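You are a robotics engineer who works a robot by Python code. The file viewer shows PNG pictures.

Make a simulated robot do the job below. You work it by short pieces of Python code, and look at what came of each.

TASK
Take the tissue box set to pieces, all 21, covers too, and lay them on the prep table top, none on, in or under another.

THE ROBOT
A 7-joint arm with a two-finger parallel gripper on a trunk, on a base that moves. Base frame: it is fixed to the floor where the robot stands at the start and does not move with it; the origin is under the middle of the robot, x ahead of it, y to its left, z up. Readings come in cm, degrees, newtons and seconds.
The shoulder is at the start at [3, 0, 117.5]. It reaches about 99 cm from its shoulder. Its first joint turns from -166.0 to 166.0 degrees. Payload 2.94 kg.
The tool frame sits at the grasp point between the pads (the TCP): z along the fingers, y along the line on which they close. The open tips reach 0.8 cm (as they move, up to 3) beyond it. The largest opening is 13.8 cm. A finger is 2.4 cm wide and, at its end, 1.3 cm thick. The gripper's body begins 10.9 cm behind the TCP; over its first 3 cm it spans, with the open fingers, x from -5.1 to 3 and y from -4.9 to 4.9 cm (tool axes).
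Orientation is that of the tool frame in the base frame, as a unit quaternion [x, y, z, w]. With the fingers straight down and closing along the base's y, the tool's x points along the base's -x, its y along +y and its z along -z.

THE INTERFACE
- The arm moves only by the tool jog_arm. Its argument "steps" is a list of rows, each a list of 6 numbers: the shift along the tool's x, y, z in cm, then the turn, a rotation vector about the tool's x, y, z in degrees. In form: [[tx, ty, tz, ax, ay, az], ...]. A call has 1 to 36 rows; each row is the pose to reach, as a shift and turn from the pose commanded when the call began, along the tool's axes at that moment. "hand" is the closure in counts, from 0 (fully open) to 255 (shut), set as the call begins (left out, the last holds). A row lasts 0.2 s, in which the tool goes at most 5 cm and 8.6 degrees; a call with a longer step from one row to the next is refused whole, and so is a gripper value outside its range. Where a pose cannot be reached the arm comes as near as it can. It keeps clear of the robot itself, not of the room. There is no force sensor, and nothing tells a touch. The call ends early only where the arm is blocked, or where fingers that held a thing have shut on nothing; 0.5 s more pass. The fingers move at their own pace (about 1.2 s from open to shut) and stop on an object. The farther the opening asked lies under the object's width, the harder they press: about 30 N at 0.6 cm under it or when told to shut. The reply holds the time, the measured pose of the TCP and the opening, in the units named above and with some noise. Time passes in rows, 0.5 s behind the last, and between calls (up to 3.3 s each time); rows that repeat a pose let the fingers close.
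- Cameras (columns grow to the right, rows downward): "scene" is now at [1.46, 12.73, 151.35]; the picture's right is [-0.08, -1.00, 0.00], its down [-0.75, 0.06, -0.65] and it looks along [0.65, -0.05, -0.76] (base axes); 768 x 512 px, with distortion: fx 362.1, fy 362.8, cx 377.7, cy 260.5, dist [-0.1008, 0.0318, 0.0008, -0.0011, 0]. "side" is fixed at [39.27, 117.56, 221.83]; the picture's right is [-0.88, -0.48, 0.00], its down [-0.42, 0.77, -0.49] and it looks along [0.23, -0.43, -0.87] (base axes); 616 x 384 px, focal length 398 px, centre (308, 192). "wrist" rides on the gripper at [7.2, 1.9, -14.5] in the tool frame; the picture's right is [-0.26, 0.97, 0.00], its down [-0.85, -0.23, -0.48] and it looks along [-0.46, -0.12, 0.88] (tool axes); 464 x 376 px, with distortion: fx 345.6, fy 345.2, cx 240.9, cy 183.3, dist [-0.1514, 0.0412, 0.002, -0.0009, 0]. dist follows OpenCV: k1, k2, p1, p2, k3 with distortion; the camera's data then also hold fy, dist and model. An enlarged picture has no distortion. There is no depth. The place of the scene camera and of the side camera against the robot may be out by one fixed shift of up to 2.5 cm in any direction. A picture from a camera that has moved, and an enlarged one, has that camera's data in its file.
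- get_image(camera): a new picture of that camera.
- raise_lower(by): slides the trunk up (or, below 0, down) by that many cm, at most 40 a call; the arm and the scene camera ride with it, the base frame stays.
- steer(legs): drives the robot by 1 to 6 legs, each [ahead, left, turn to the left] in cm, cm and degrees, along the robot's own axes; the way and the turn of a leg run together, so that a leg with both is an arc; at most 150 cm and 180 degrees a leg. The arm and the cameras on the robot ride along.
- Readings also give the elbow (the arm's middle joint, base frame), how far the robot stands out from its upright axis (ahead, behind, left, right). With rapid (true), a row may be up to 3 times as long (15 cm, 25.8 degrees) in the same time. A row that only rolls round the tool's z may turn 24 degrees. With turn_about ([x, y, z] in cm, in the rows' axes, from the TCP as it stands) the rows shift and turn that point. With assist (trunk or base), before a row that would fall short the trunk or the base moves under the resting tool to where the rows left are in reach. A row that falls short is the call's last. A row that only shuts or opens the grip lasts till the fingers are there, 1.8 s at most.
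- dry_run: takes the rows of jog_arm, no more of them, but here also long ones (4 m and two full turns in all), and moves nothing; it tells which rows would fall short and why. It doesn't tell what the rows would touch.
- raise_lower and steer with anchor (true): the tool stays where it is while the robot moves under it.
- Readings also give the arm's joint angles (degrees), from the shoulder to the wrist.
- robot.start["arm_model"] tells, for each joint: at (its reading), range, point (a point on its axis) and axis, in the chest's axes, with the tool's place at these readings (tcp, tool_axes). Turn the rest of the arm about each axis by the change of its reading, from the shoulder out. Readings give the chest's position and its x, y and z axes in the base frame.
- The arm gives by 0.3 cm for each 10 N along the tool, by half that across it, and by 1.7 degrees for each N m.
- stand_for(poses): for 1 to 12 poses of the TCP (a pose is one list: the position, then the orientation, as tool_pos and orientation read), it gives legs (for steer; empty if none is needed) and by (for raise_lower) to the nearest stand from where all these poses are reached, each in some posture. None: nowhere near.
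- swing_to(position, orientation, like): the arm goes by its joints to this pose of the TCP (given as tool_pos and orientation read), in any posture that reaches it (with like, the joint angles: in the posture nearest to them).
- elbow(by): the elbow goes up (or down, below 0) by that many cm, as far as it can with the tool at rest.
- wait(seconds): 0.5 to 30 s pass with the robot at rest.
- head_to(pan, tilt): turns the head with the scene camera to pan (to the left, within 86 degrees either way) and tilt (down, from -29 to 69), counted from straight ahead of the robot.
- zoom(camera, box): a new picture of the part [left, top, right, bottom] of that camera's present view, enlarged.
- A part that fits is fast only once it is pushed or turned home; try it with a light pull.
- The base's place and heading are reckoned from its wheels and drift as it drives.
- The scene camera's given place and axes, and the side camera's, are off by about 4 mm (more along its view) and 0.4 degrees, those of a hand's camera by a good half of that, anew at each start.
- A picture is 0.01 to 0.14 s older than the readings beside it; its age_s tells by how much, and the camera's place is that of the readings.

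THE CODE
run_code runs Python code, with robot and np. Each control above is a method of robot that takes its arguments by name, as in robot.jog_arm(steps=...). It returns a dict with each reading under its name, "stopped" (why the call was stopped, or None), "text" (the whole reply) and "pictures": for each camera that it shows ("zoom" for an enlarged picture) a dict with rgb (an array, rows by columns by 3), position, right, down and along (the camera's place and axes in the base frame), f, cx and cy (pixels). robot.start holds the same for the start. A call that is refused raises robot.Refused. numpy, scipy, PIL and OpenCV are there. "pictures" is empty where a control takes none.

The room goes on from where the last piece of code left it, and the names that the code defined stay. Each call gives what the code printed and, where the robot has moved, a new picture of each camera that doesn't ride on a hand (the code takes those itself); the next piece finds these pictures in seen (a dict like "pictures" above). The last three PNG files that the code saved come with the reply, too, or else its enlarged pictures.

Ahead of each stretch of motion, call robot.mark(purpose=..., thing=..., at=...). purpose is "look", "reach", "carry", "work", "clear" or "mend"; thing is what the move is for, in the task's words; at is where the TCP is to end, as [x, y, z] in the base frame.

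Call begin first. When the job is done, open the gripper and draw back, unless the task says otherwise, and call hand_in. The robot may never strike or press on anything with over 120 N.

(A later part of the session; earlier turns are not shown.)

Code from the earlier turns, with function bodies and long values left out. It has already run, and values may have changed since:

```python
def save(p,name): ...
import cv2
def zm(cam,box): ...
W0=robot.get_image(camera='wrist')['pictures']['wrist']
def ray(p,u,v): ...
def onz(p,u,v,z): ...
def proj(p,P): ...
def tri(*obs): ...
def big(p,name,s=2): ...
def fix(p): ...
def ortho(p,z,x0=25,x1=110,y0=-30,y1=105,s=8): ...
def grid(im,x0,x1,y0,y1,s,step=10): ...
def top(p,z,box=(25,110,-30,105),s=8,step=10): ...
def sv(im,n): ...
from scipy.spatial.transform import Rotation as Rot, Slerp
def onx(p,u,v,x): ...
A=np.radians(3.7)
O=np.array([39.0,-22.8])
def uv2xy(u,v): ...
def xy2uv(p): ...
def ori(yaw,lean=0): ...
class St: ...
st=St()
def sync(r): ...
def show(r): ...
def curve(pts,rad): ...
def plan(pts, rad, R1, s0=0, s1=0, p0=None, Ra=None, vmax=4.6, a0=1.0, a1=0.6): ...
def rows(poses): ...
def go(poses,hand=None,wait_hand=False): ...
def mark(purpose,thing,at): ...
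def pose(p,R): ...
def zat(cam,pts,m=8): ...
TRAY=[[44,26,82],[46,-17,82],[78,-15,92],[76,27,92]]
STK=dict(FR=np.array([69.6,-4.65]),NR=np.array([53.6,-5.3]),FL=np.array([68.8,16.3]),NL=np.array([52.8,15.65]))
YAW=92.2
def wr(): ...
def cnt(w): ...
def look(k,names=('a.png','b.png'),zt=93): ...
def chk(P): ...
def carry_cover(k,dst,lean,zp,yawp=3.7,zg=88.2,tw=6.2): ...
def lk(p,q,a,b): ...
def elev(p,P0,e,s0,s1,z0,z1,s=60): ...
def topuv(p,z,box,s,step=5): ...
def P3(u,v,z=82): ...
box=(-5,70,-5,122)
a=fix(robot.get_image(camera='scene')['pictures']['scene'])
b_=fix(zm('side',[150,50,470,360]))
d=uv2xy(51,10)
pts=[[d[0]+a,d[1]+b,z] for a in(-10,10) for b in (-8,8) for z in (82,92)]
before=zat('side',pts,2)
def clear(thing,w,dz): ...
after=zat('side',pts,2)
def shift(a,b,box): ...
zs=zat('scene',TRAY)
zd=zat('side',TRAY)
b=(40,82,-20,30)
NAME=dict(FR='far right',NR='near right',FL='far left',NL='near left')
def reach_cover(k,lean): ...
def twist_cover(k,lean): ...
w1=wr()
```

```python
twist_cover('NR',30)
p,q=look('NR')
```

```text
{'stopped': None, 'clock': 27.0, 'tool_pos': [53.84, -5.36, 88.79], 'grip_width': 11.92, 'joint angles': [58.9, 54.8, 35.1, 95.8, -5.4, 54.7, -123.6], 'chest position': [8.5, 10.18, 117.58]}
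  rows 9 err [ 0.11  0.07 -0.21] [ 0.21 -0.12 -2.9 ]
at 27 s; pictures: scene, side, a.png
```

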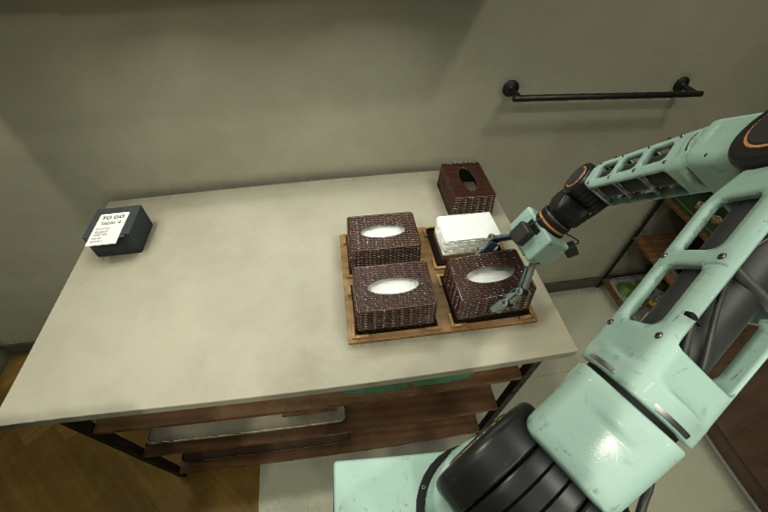

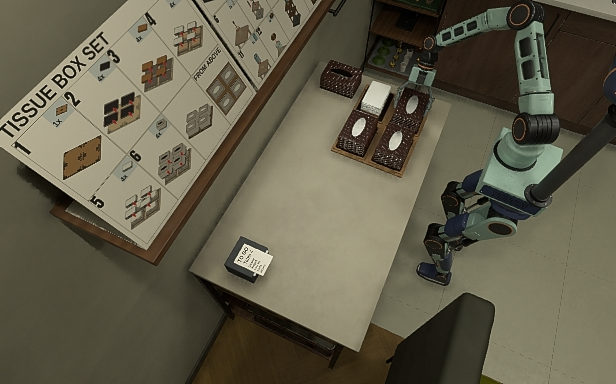

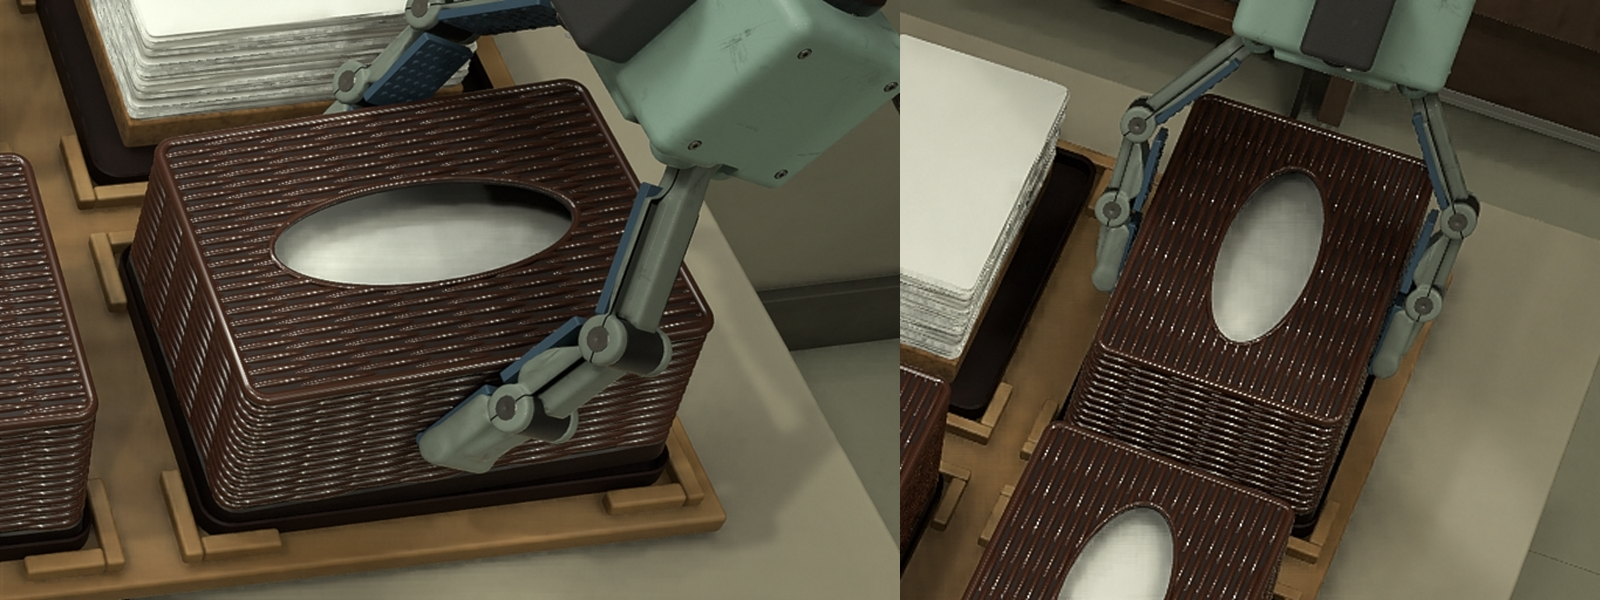

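```python
def carry_cover(k,dst,lean,zp,yawp=3.7,zg=88.2):
    c=STK[k]; d=uv2xy(*dst)
    P=plan([[*c,zg+11.5],[*d,zg+11.5],[*d,zp]],[(3,4),(5,4)],ori(yawp,lean),8,8.5,Ra=ori(YAW,lean),a0=.5,a1=.45)
    return [(st.p.copy(),ori(YAW+2,lean)),(P[0][0],ori(YAW+.7,lean))]+P[1:]
def lookat(d,name='b.png',hx=11,hy=11,zt=92):
    pts=[[d[0]+a,d[1]+b,z] for a in(-hx,hx) for b in (-hy,hy) for z in (82,zt)]
    a,b=zat('scene',pts,2),zat('side',pts,2)
    sv(np.hstack([a['rgb'],cv2.resize(b['rgb'],(821,512),interpolation=cv2.INTER_CUBIC)]),name); return a,b
P=carry_cover('NR',(51.5,25.2),30,86.75); chk(P)
mark('carry','near right cover',P[-1][0])
go(P)
save(zat('scene',TRAY),'a.png'); big(wr(),'c.png'); lookat(uv2xy(51,20),hy=15)
```

```text
{'stopped': None, 'clock': 32.4, 'tool_pos': [88.74, 5.7, 86.95], 'grip_width': 11.92, 'joint angles': [5.3, 65.4, 0.7, 62.9, 10.7, 22.0, -17.8], 'chest position': [8.57, 10.08, 117.55]}
  rows 25 err [-0.03  0.03  0.2 ] [ 0.17 -0.51  0.14]
at 32 s; pictures: scene, side, a.png, c.png, b.png
```

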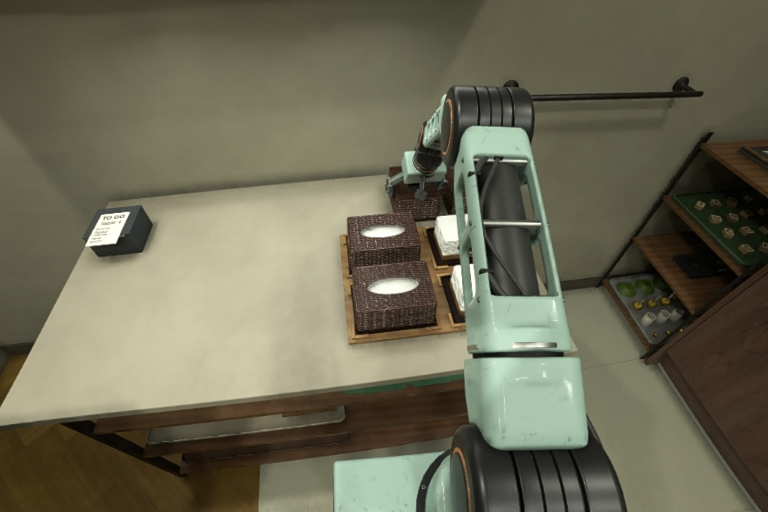

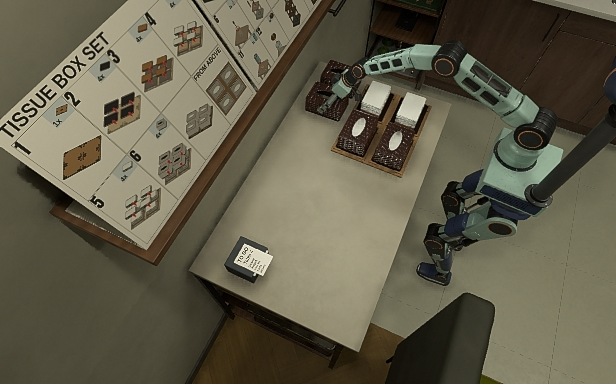

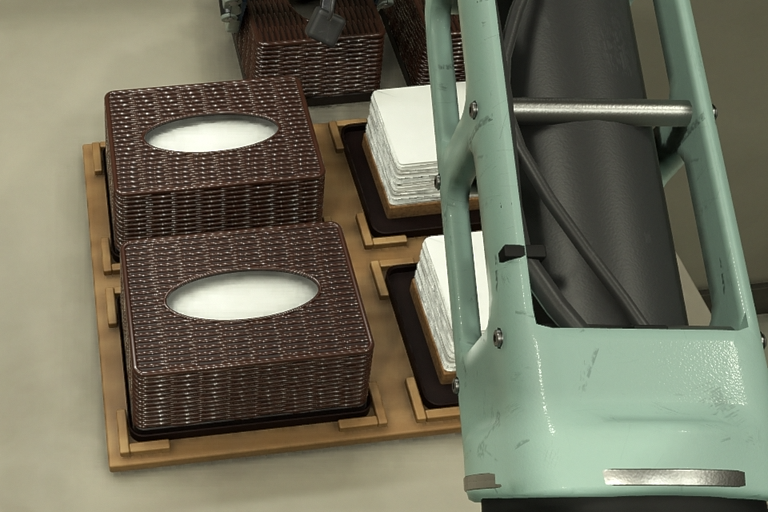

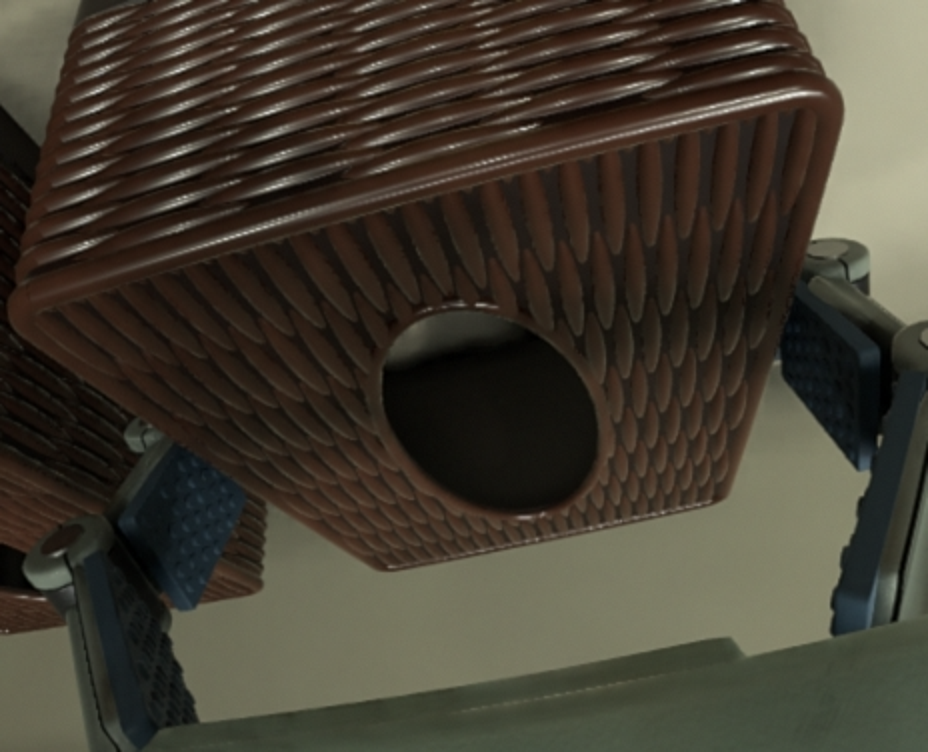

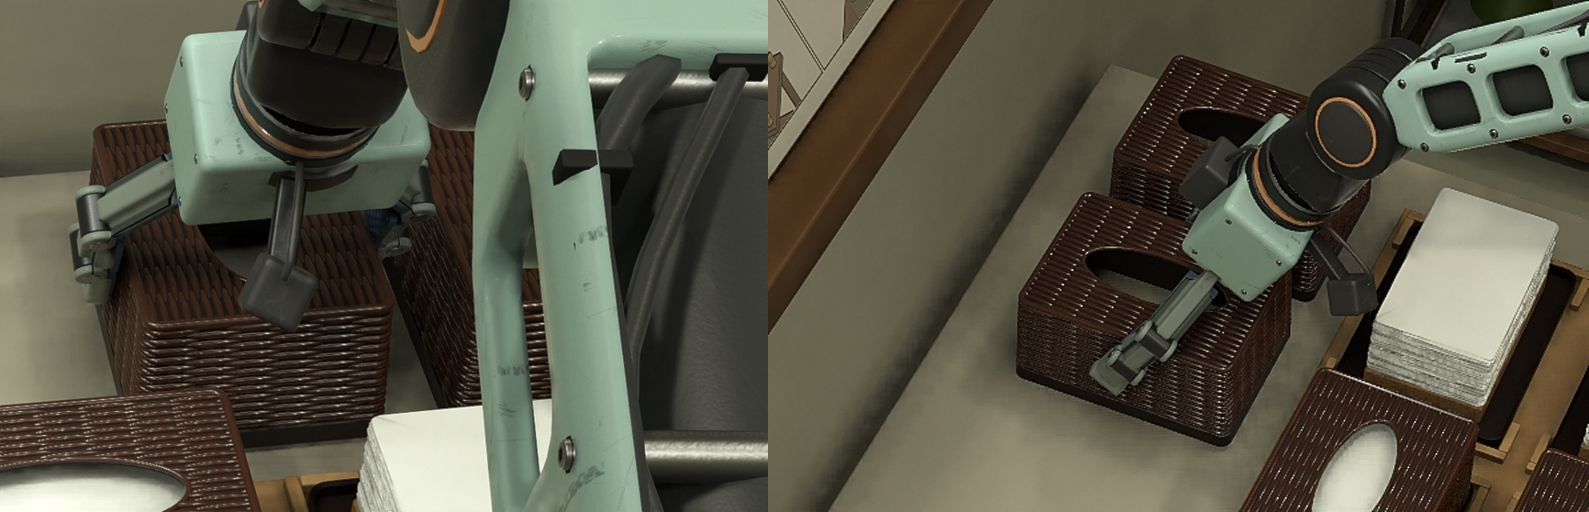

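```python
clear('near right cover',13.0,7)
STK['FL']=STK['FL']+[0.03,0.12]
reach_cover('FL',30)
twist_cover('FL',30)
p,q=look('FL')
```

```text
{'stopped': None, 'clock': 34.4, 'tool_pos': [88.87, 5.76, 93.87], 'grip_width': 13.01, 'joint angles': [4.6, 58.8, -0.5, 63.5, 10.2, 28.5, -16.1], 'chest position': [8.59, 10.08, 117.54]}
  rows 6 err [0.1  0.09 0.12] [0.27 0.1  0.17]
{'stopped': None, 'clock': 38.2, 'tool_pos': [68.81, 16.32, 88.27], 'grip_width': 13.78, 'joint angles': [30.5, 62.8, 37.8, 80.8, -4.8, 48.8, -97.9], 'chest position': [8.58, 10.08, 117.52]}
  rows 17 err [-0.07  0.    0.07] [-0.   -0.08 -0.04]
{'stopped': None, 'clock': 40.6, 'tool_pos': [68.78, 16.45, 88.58], 'grip_width': 11.92, 'joint angles': [29.9, 63.5, 38.1, 78.3, -5.5, 52.5, -99.4], 'chest position': [8.66, 10.04, 117.52]}
  rows 9 err [-0.1   0.13 -0.42] [ 0.14  0.83 -3.31]
at 41 s; pictures: scene, side, a.png
```

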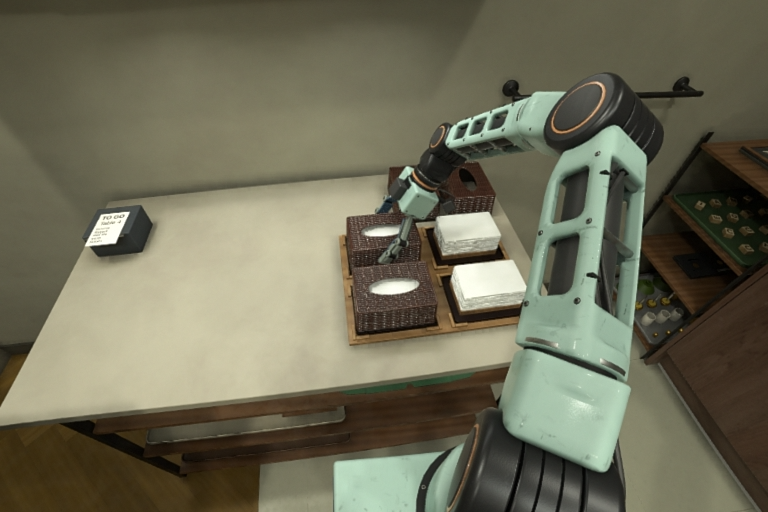

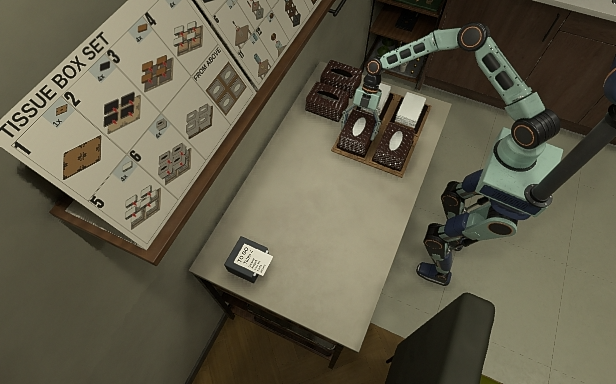

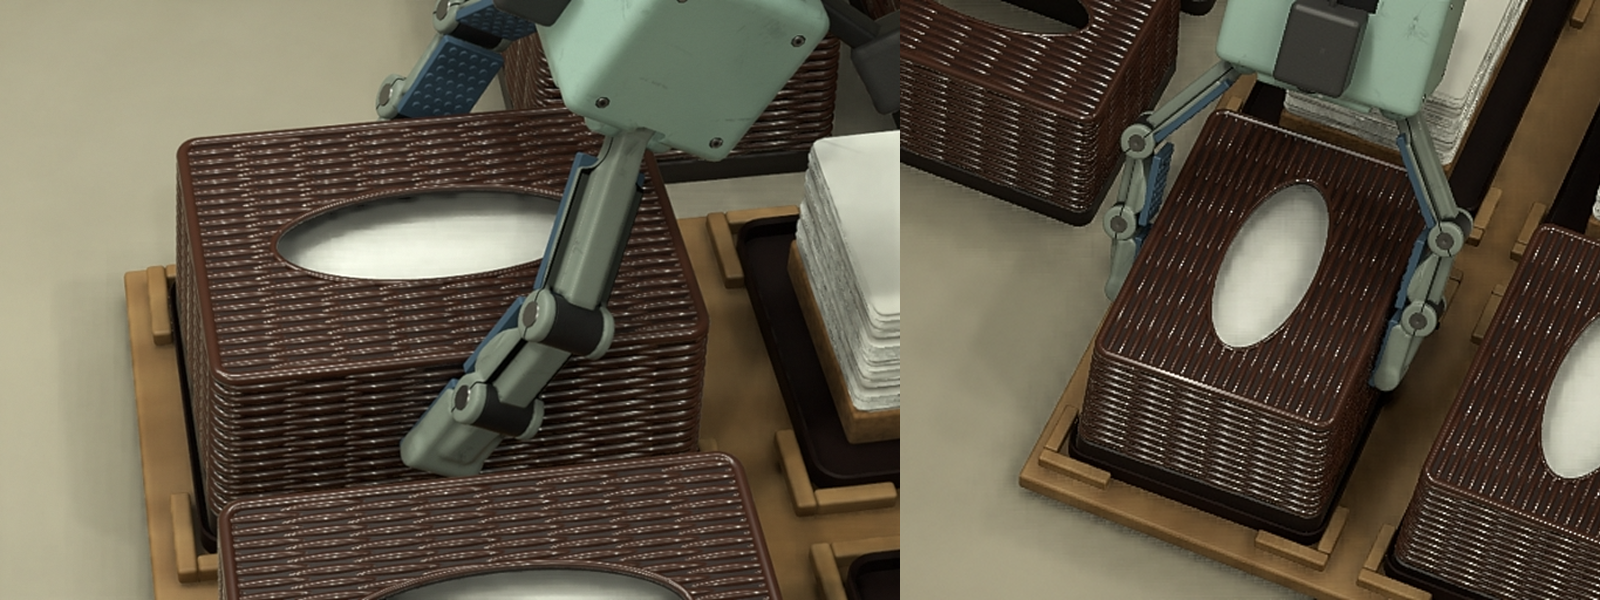

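```python
a=zat('side',[[46,25,82],[76,26,82],[46,22,88],[76,22,88]],1); big(a,'a.png')
a=zat('side',[[61,26,82],[76,26,82],[61,22,86],[76,22,86]],1); im=np.clip(255*(a['rgb']/255.)**.6,0,255).astype('u1'); sv(cv2.resize(im,None,fx=2,fy=2,interpolation=cv2.INTER_CUBIC),'b.png')
```

```text
at 41 s; pictures: a.png, b.png
```

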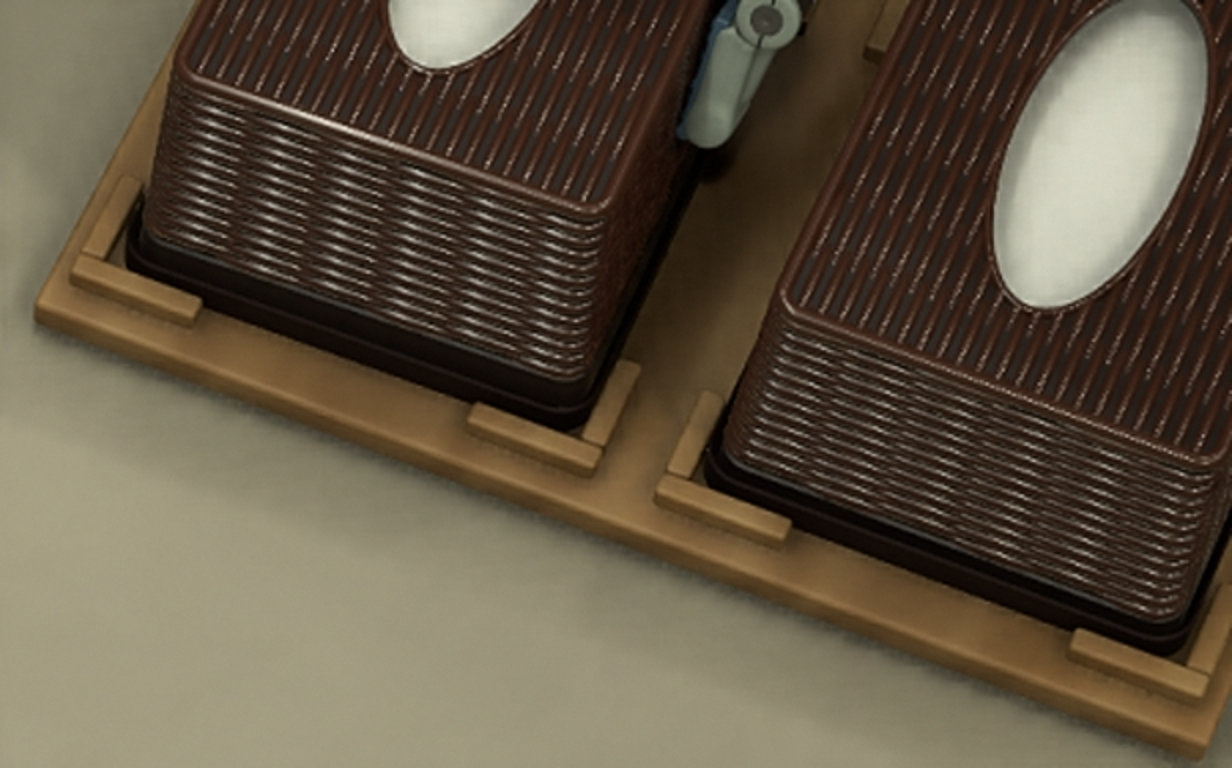

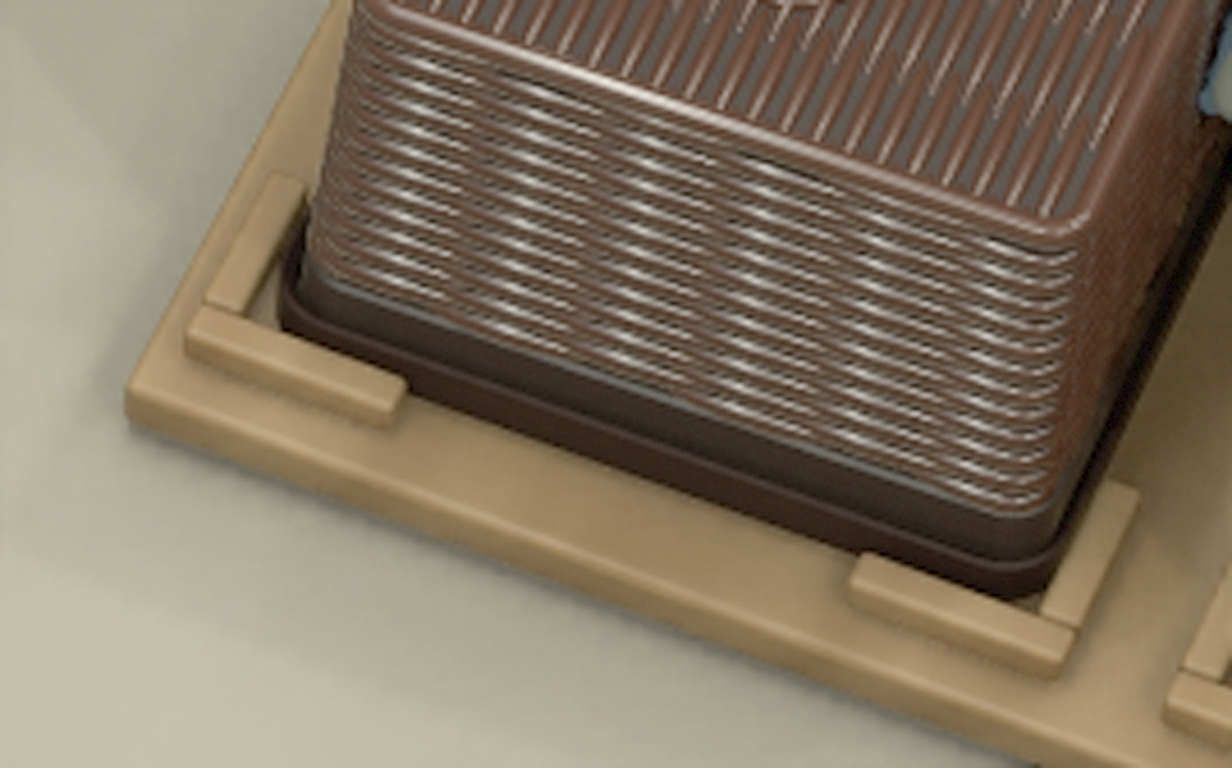

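```python
def carry_cover(k,dst,lean,zp,yawp=3.7,zg=88.2):
    c=STK[k]; d=uv2xy(*dst); p0=st.p+[0,0,.5]
    P=plan([[*c,zg+11.5],[*d,zg+11.5],[*d,zp]],[(3,4),(5,4)],ori(yawp,lean),7.5,8.5,p0=p0,Ra=ori(YAW,lean),a0=.9,a1=.45)
    return [(st.p+[0,0,.2],ori(YAW+4.8,lean)),(p0,ori(YAW+3.2,lean)),(P[0][0],ori(YAW+1.5,lean))]+P[1:]
P=carry_cover('FL',(52,40.4),30,86.8); chk(P)
mark('carry','far left cover',P[-1][0])
go(P)
save(zat('side',TRAY),'a.png'); big(wr(),'c.png'); lookat(uv2xy(51,35),hy=15);
```

```text
{'stopped': None, 'clock': 45.8, 'tool_pos': [88.32, 20.98, 86.93], 'grip_width': 11.92, 'joint angles': [-11.9, 65.9, -5.9, 62.1, 4.9, 22.5, 2.9], 'chest position': [8.62, 10.04, 117.52]}
  rows 24 err [0.04 0.11 0.13] [-0.07  0.2   0.08]
at 46 s; pictures: scene, side, a.png, c.png, b.png
```

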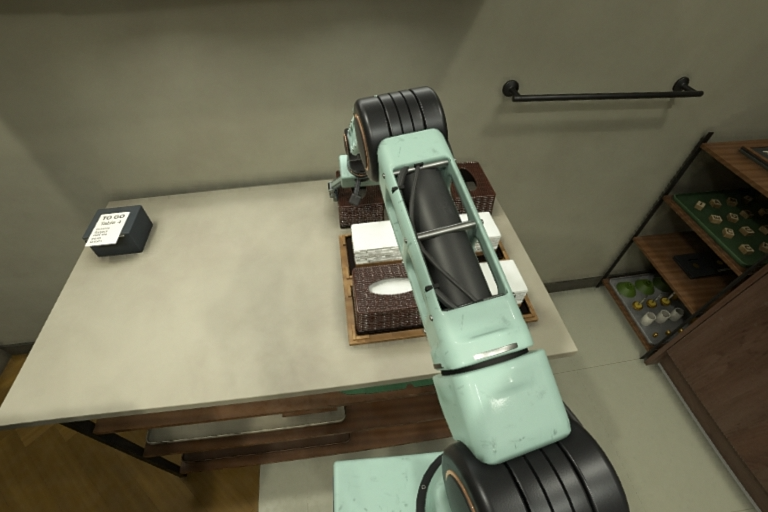

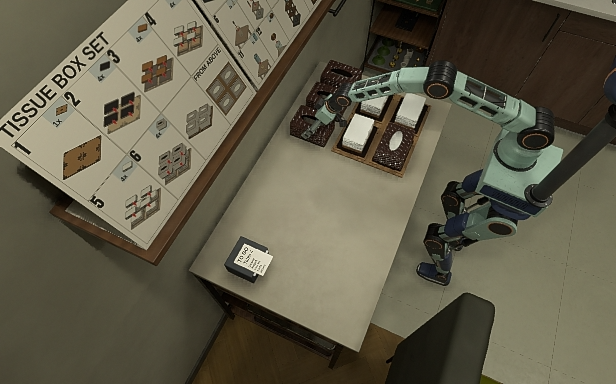

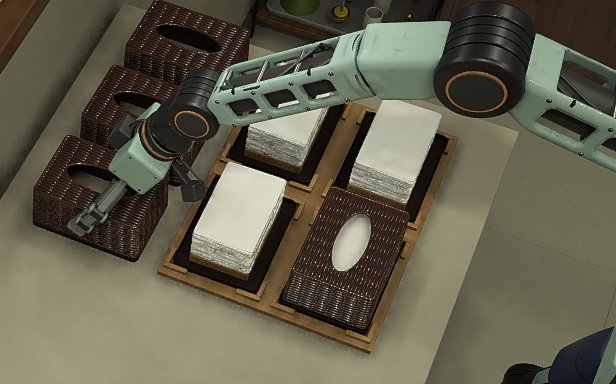

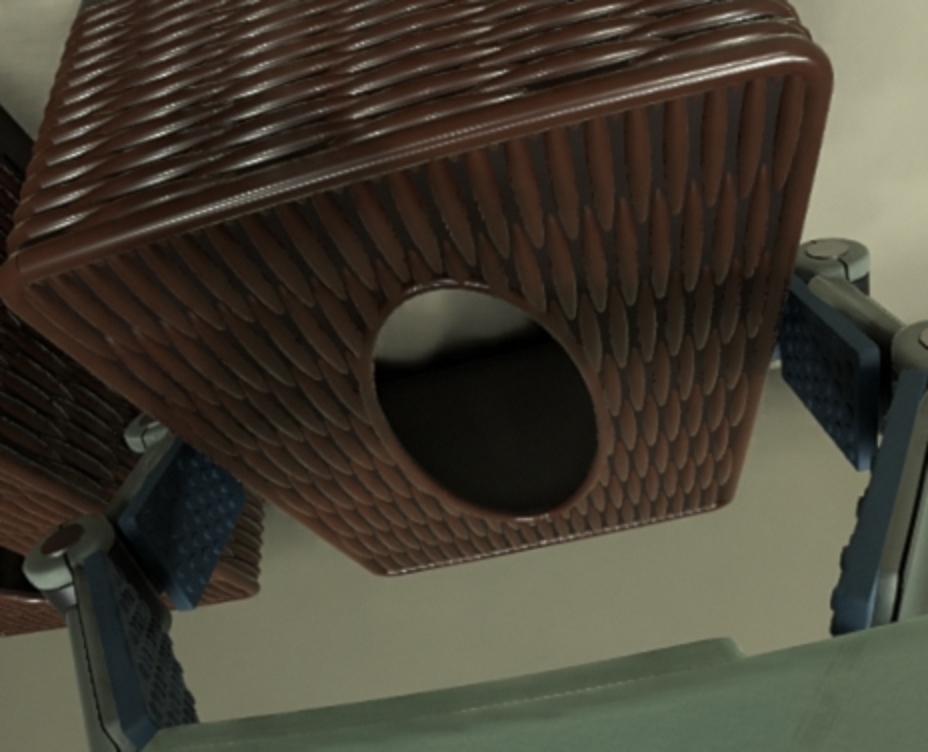

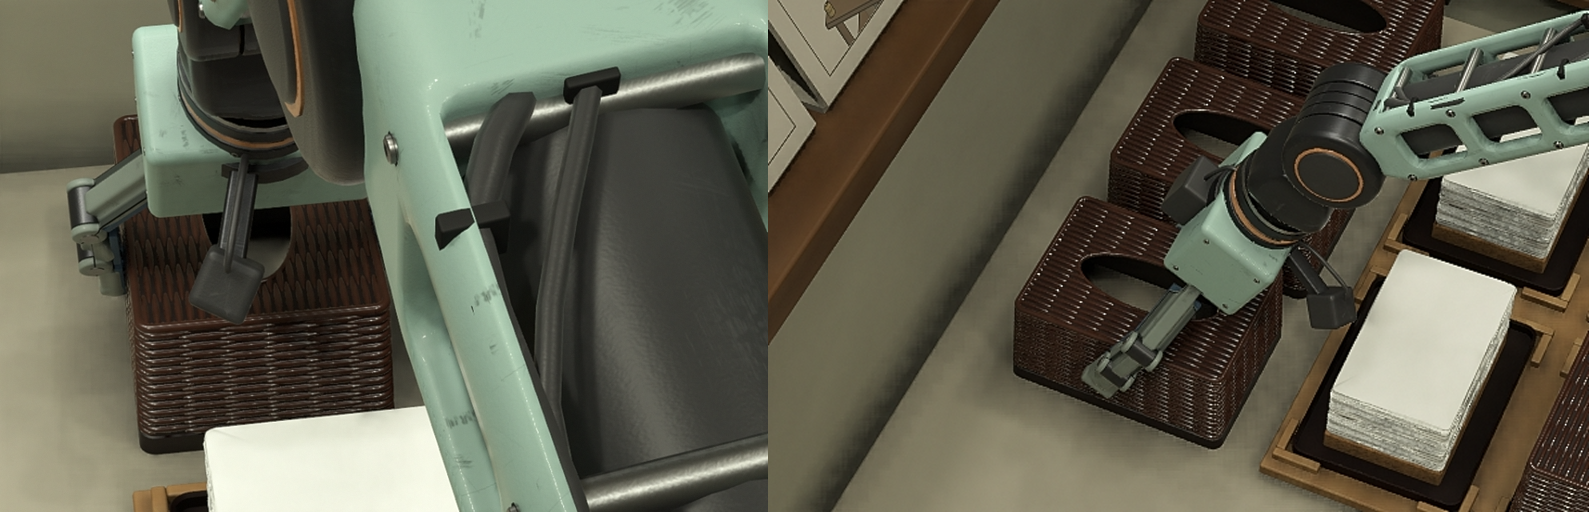

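```python
clear('far left cover',13.0,7)
zs=zat('scene',TRAY); zd=zat('side',TRAY)
b=(40,82,-20,30)
sv(np.hstack([top(zs,91,b,16,5),top(zd,91,b,16,5)]),'b.png')
```

```text
{'stopped': None, 'clock': 47.6, 'tool_pos': [88.36, 20.77, 93.77], 'grip_width': 13.0, 'joint angles': [-11.9, 59.0, -6.1, 63.7, 4.6, 27.7, 2.8], 'chest position': [8.51, 10.07, 117.5]}
  rows 6 err [ 0.08 -0.1  -0.03] [-0.07  0.09  0.08]
at 48 s; pictures: scene, side, b.png
```

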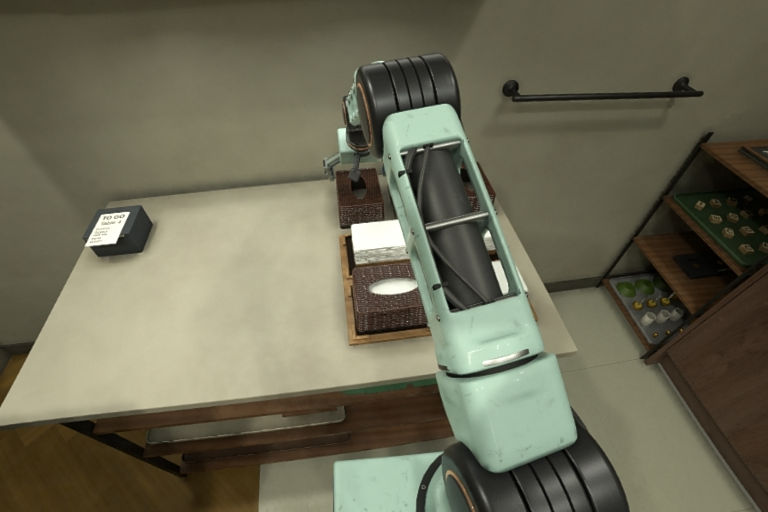

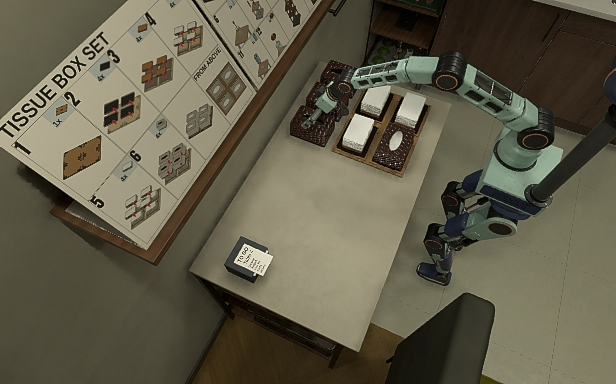

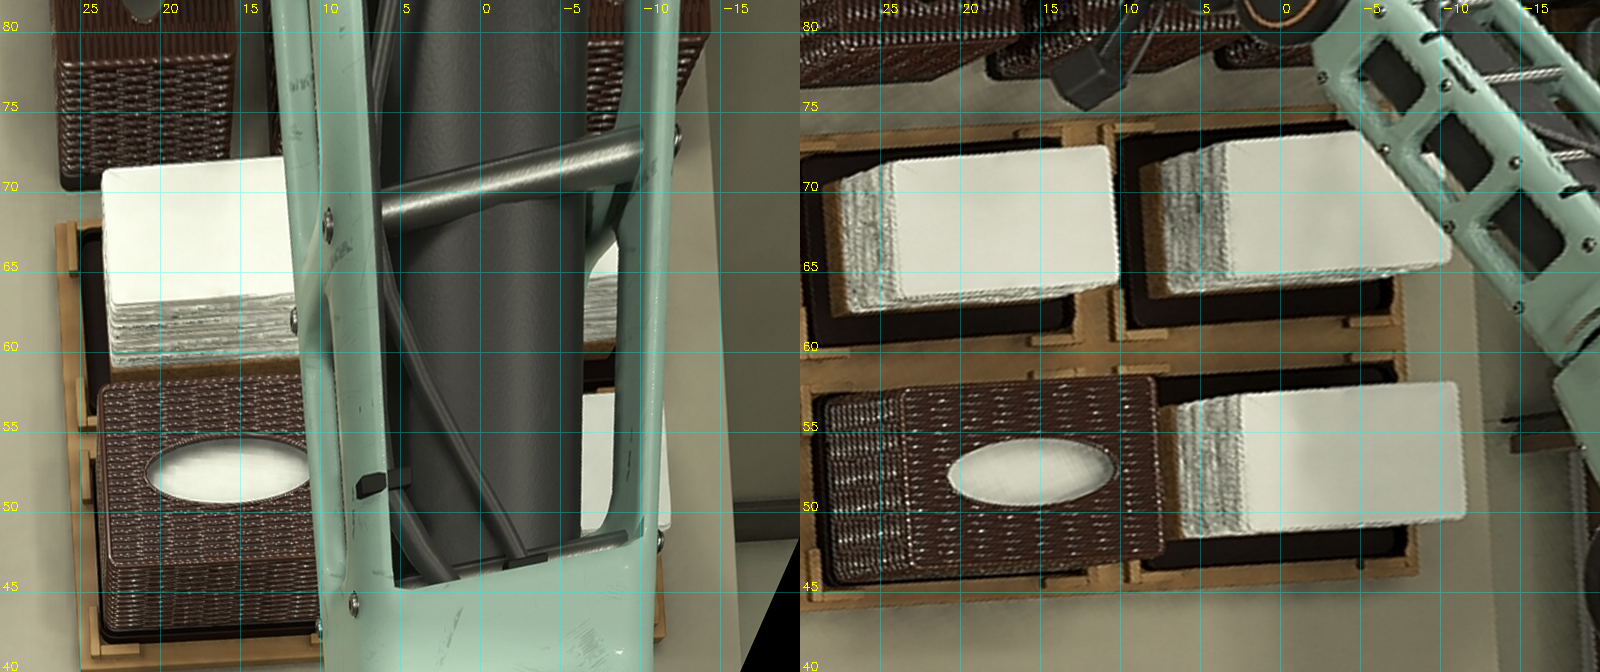

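```python
STK['NL']=np.array([52.62,15.45]); YAW=92.9
reach_cover('NL',35)
twist_cover('NL',35)
p,q=look('NL')
def bright(a,n,g=.6): sv(cv2.resize(np.clip(255*(a['rgb']/255.)**g,0,255).astype('u1'),None,fx=2,fy=2,interpolation=cv2.INTER_CUBIC),n)
bright(zat('side',[[45,26,82],[60,26,82],[45,22,86],[60,22,86]],1),'b.png')
```

```text
{'stopped': None, 'clock': 51.5, 'tool_pos': [52.55, 15.37, 88.09], 'grip_width': 13.81, 'joint angles': [56.1, 60.0, 52.7, 115.5, -19.4, 34.5, -92.2], 'chest position': [8.52, 10.08, 117.5]}
  rows 18 err [-0.07 -0.08 -0.11] [ 0.07  0.15 -0.13]
{'stopped': None, 'clock': 54.9, 'tool_pos': [52.61, 15.44, 89.16], 'grip_width': 11.9, 'joint angles': [55.4, 60.3, 54.2, 112.7, -20.4, 40.3, -95.6], 'chest position': [8.52, 10.08, 117.5]}
  rows 9 err [-0.01 -0.01  0.16] [-0.07 -0.22 -0.07]
at 55 s; pictures: scene, side, a.png, b.png
```

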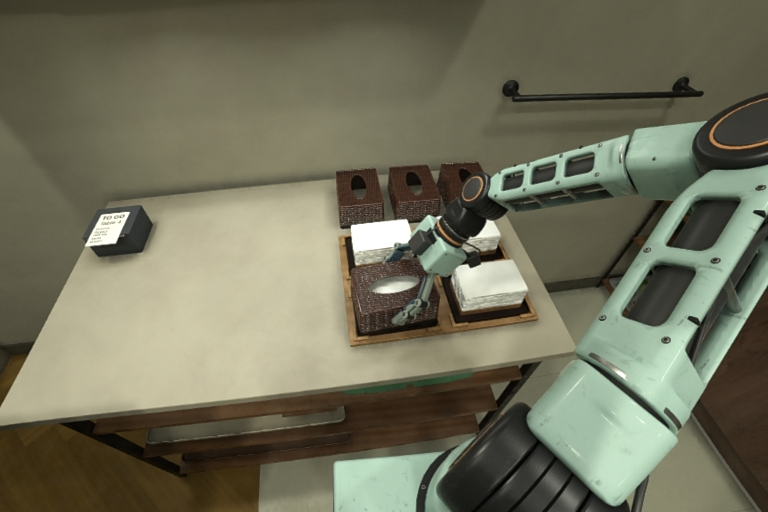

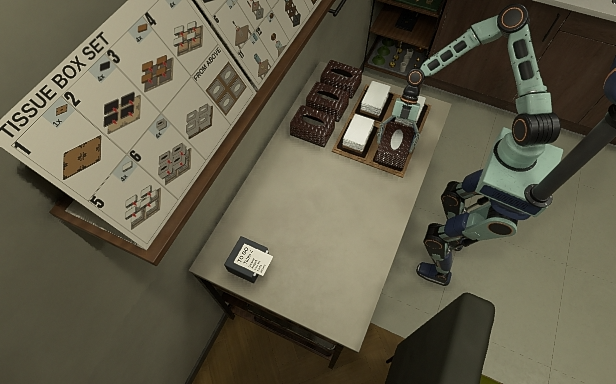

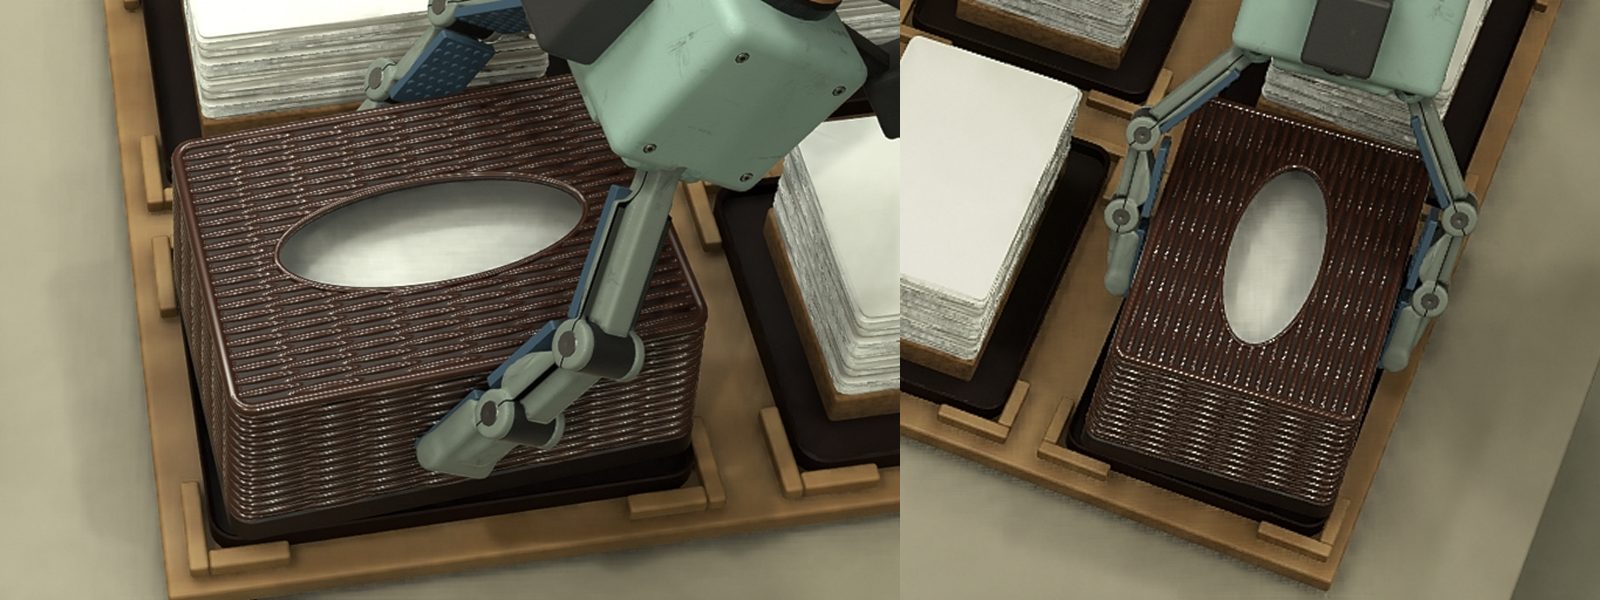

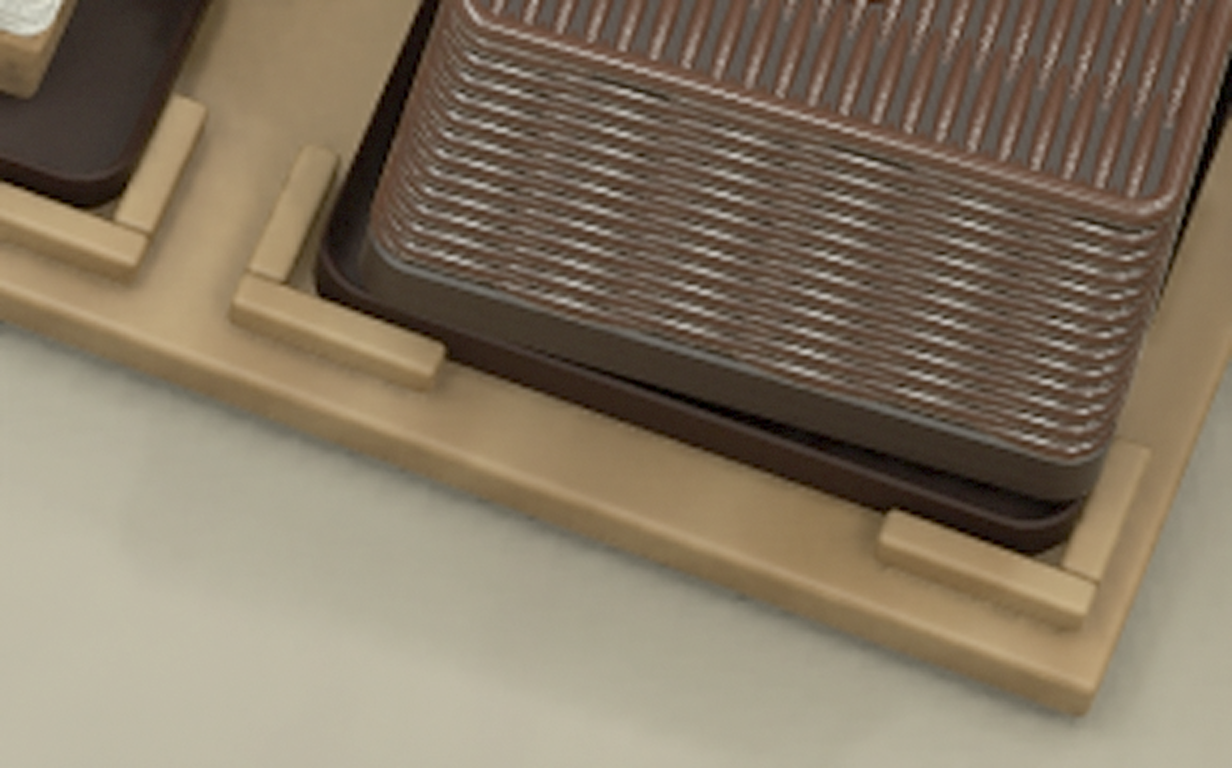

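```python
P=carry_cover('NL',(55.3,55.6),35,86.75); chk(P)
mark('carry','near left cover',P[-1][0])
go(P)
lookat(uv2xy(53,50),hy=15);
zs=zat('scene',TRAY); zd=zat('side',TRAY)
b=(40,82,-20,30)
sv(np.hstack([top(zs,89.9,b,16,5),top(zd,89.9,b,16,5)]),'a.png')
```

```text
{'stopped': None, 'clock': 60.4, 'tool_pos': [90.62, 36.07, 86.83], 'grip_width': 11.9, 'joint angles': [-26.3, 77.0, -13.9, 41.9, 0.8, 28.8, 22.5], 'chest position': [8.53, 10.08, 117.5]}
  rows 25 err [ 0.02 -0.18  0.08] [-0.16  0.05  0.22]
at 60 s; pictures: scene, side, b.png, a.png
```

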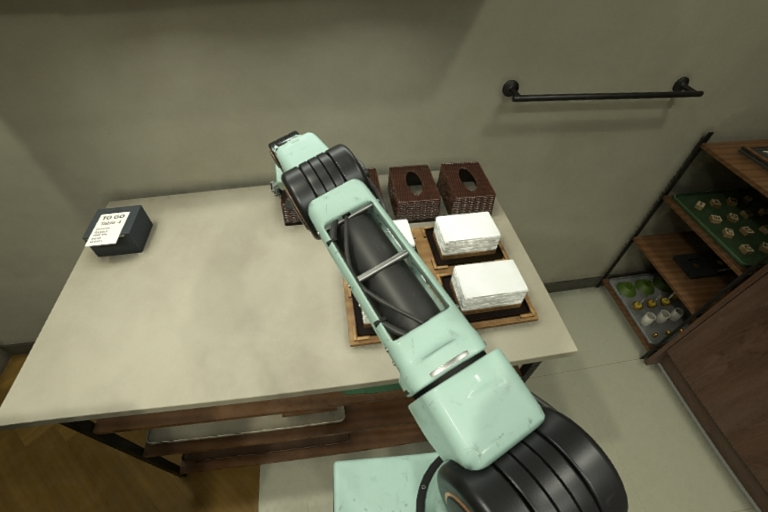

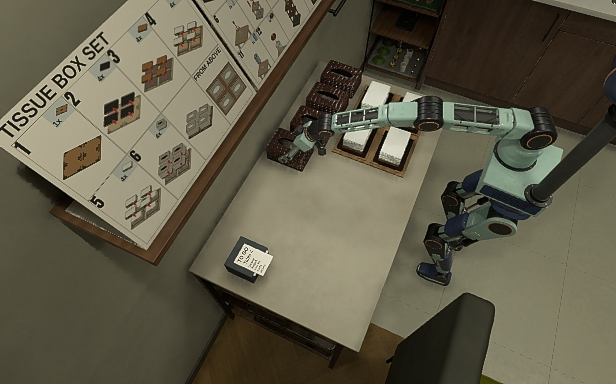

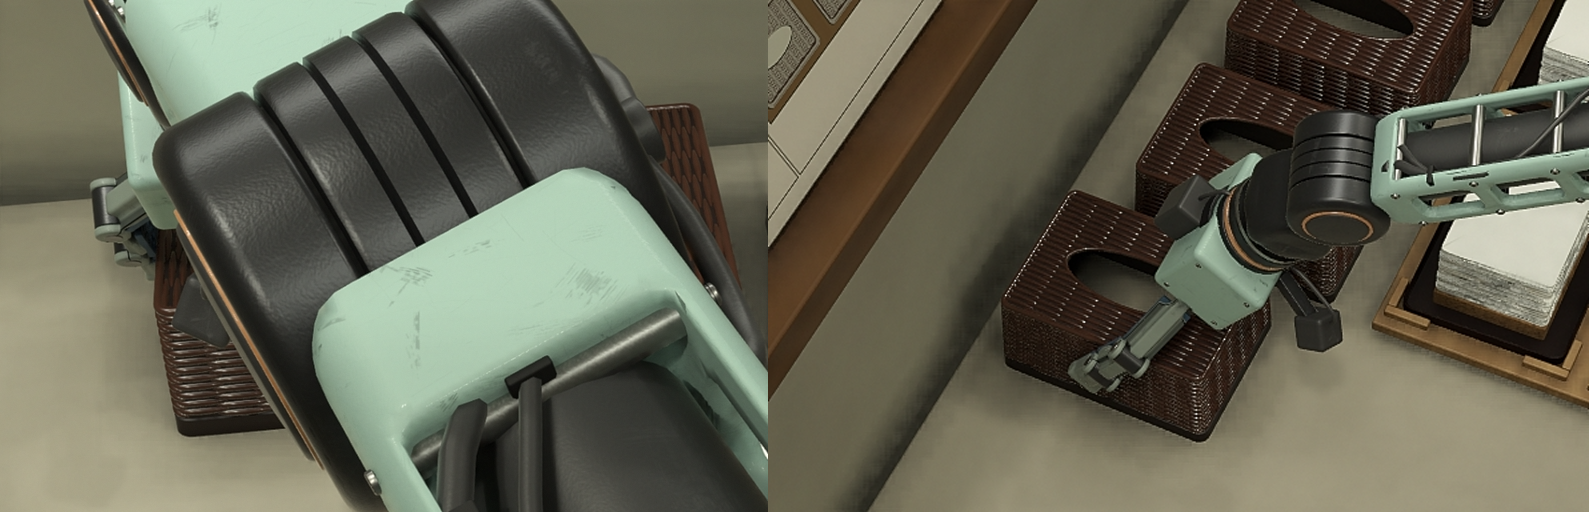

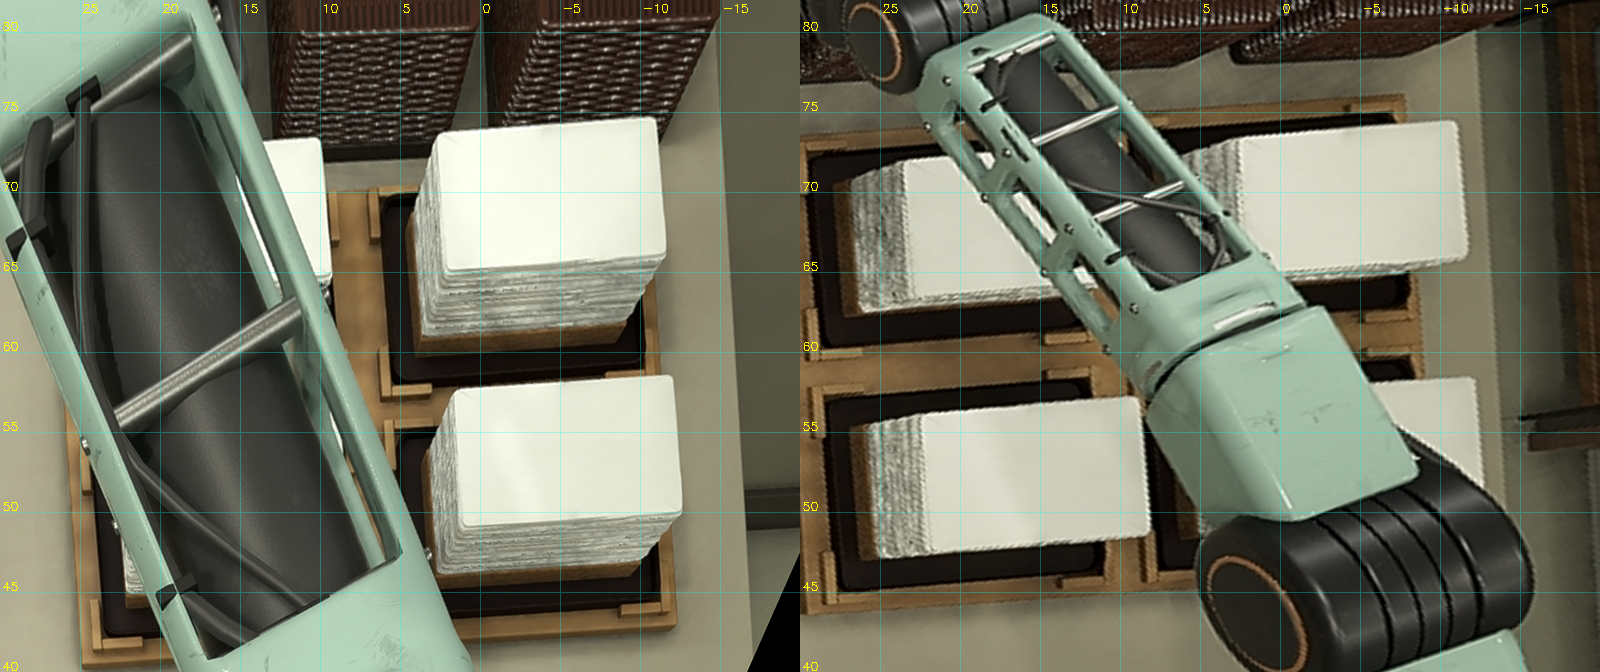

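```python
clear('near left cover',13.0,7)
w13=wr()
TS=dict(FR=np.array([69.9,-4.55]),NR=np.array([53.85,-5.5]))
TY=dict(FR=94.0,NR=93.9)
mark('reach','far right upper tissue stack',[*TS['FR'],90.6])
P=plan([[*TS['FR'],102],[*TS['FR'],95]],[(14,5)],ori(TY['FR']),0,1.5); chk(P)
go(P,hand=cnt(10.4))
w104=wr(); big(w104,'a.png')
sv(top(w104,89.9,(58,80,-16,8),30,1),'b.png')
p,q=look('FR',names=('c.png',),zt=104)
# wrist camera in tool frame
Rt=Rot.from_quat(robot.start['orientation']); WT=dict(W0); WT['position']=np.array([7.2,1.9,-14.5])
for k in('right','down','along'): WT[k]=Rt.inv().apply(W0[k])
def ony(p,u,v,y):
    o,d=ray(p,u,v); return o+d*(y-o[1])/d[1]
for uv in [(213,361),(250,435),(195,530),(130,652),(50,565)]: print('open',ony(WT,uv[0]/2,uv[1]/2,-6.9))
for uv in [(245,497),(192,607),(120,523)]: print('11.9',ony(WT,uv[0]/2,uv[1]/2,-5.96))
```

```text
{'stopped': None, 'clock': 62.3, 'tool_pos': [90.68, 36.18, 93.88], 'grip_width': 13.0, 'joint angles': [-26.4, 69.9, -13.4, 44.3, 0.7, 33.4, 21.0], 'chest position': [8.52, 10.07, 117.5]}
  rows 6 err [ 0.08 -0.07  0.13] [-0.16  0.05  0.22]
{'stopped': None, 'clock': 67.1, 'tool_pos': [69.91, -4.47, 95.05], 'grip_width': 10.42, 'joint angles': [27.0, 50.2, 21.8, 75.4, -19.6, 58.0, -96.1], 'chest position': [8.52, 10.08, 117.5]}
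  rows 19 err [0.01 0.08 0.05] [0.16 0.01 0.05]
open [ 1.18 -6.9   0.85]
open [-1.17 -6.9   0.83]
open [-0.97 -6.9  -3.21]
open [-0.89 -6.9  -6.62]
open [ 1.53 -6.9  -6.83]
11.9 [-1.01 -5.96 -2.29]
11.9 [-0.91 -5.96 -5.7 ]
11.9 [ 1.49 -5.96 -6.  ]
at 67 s; pictures: scene, side, a.png, b.png, c.png
```

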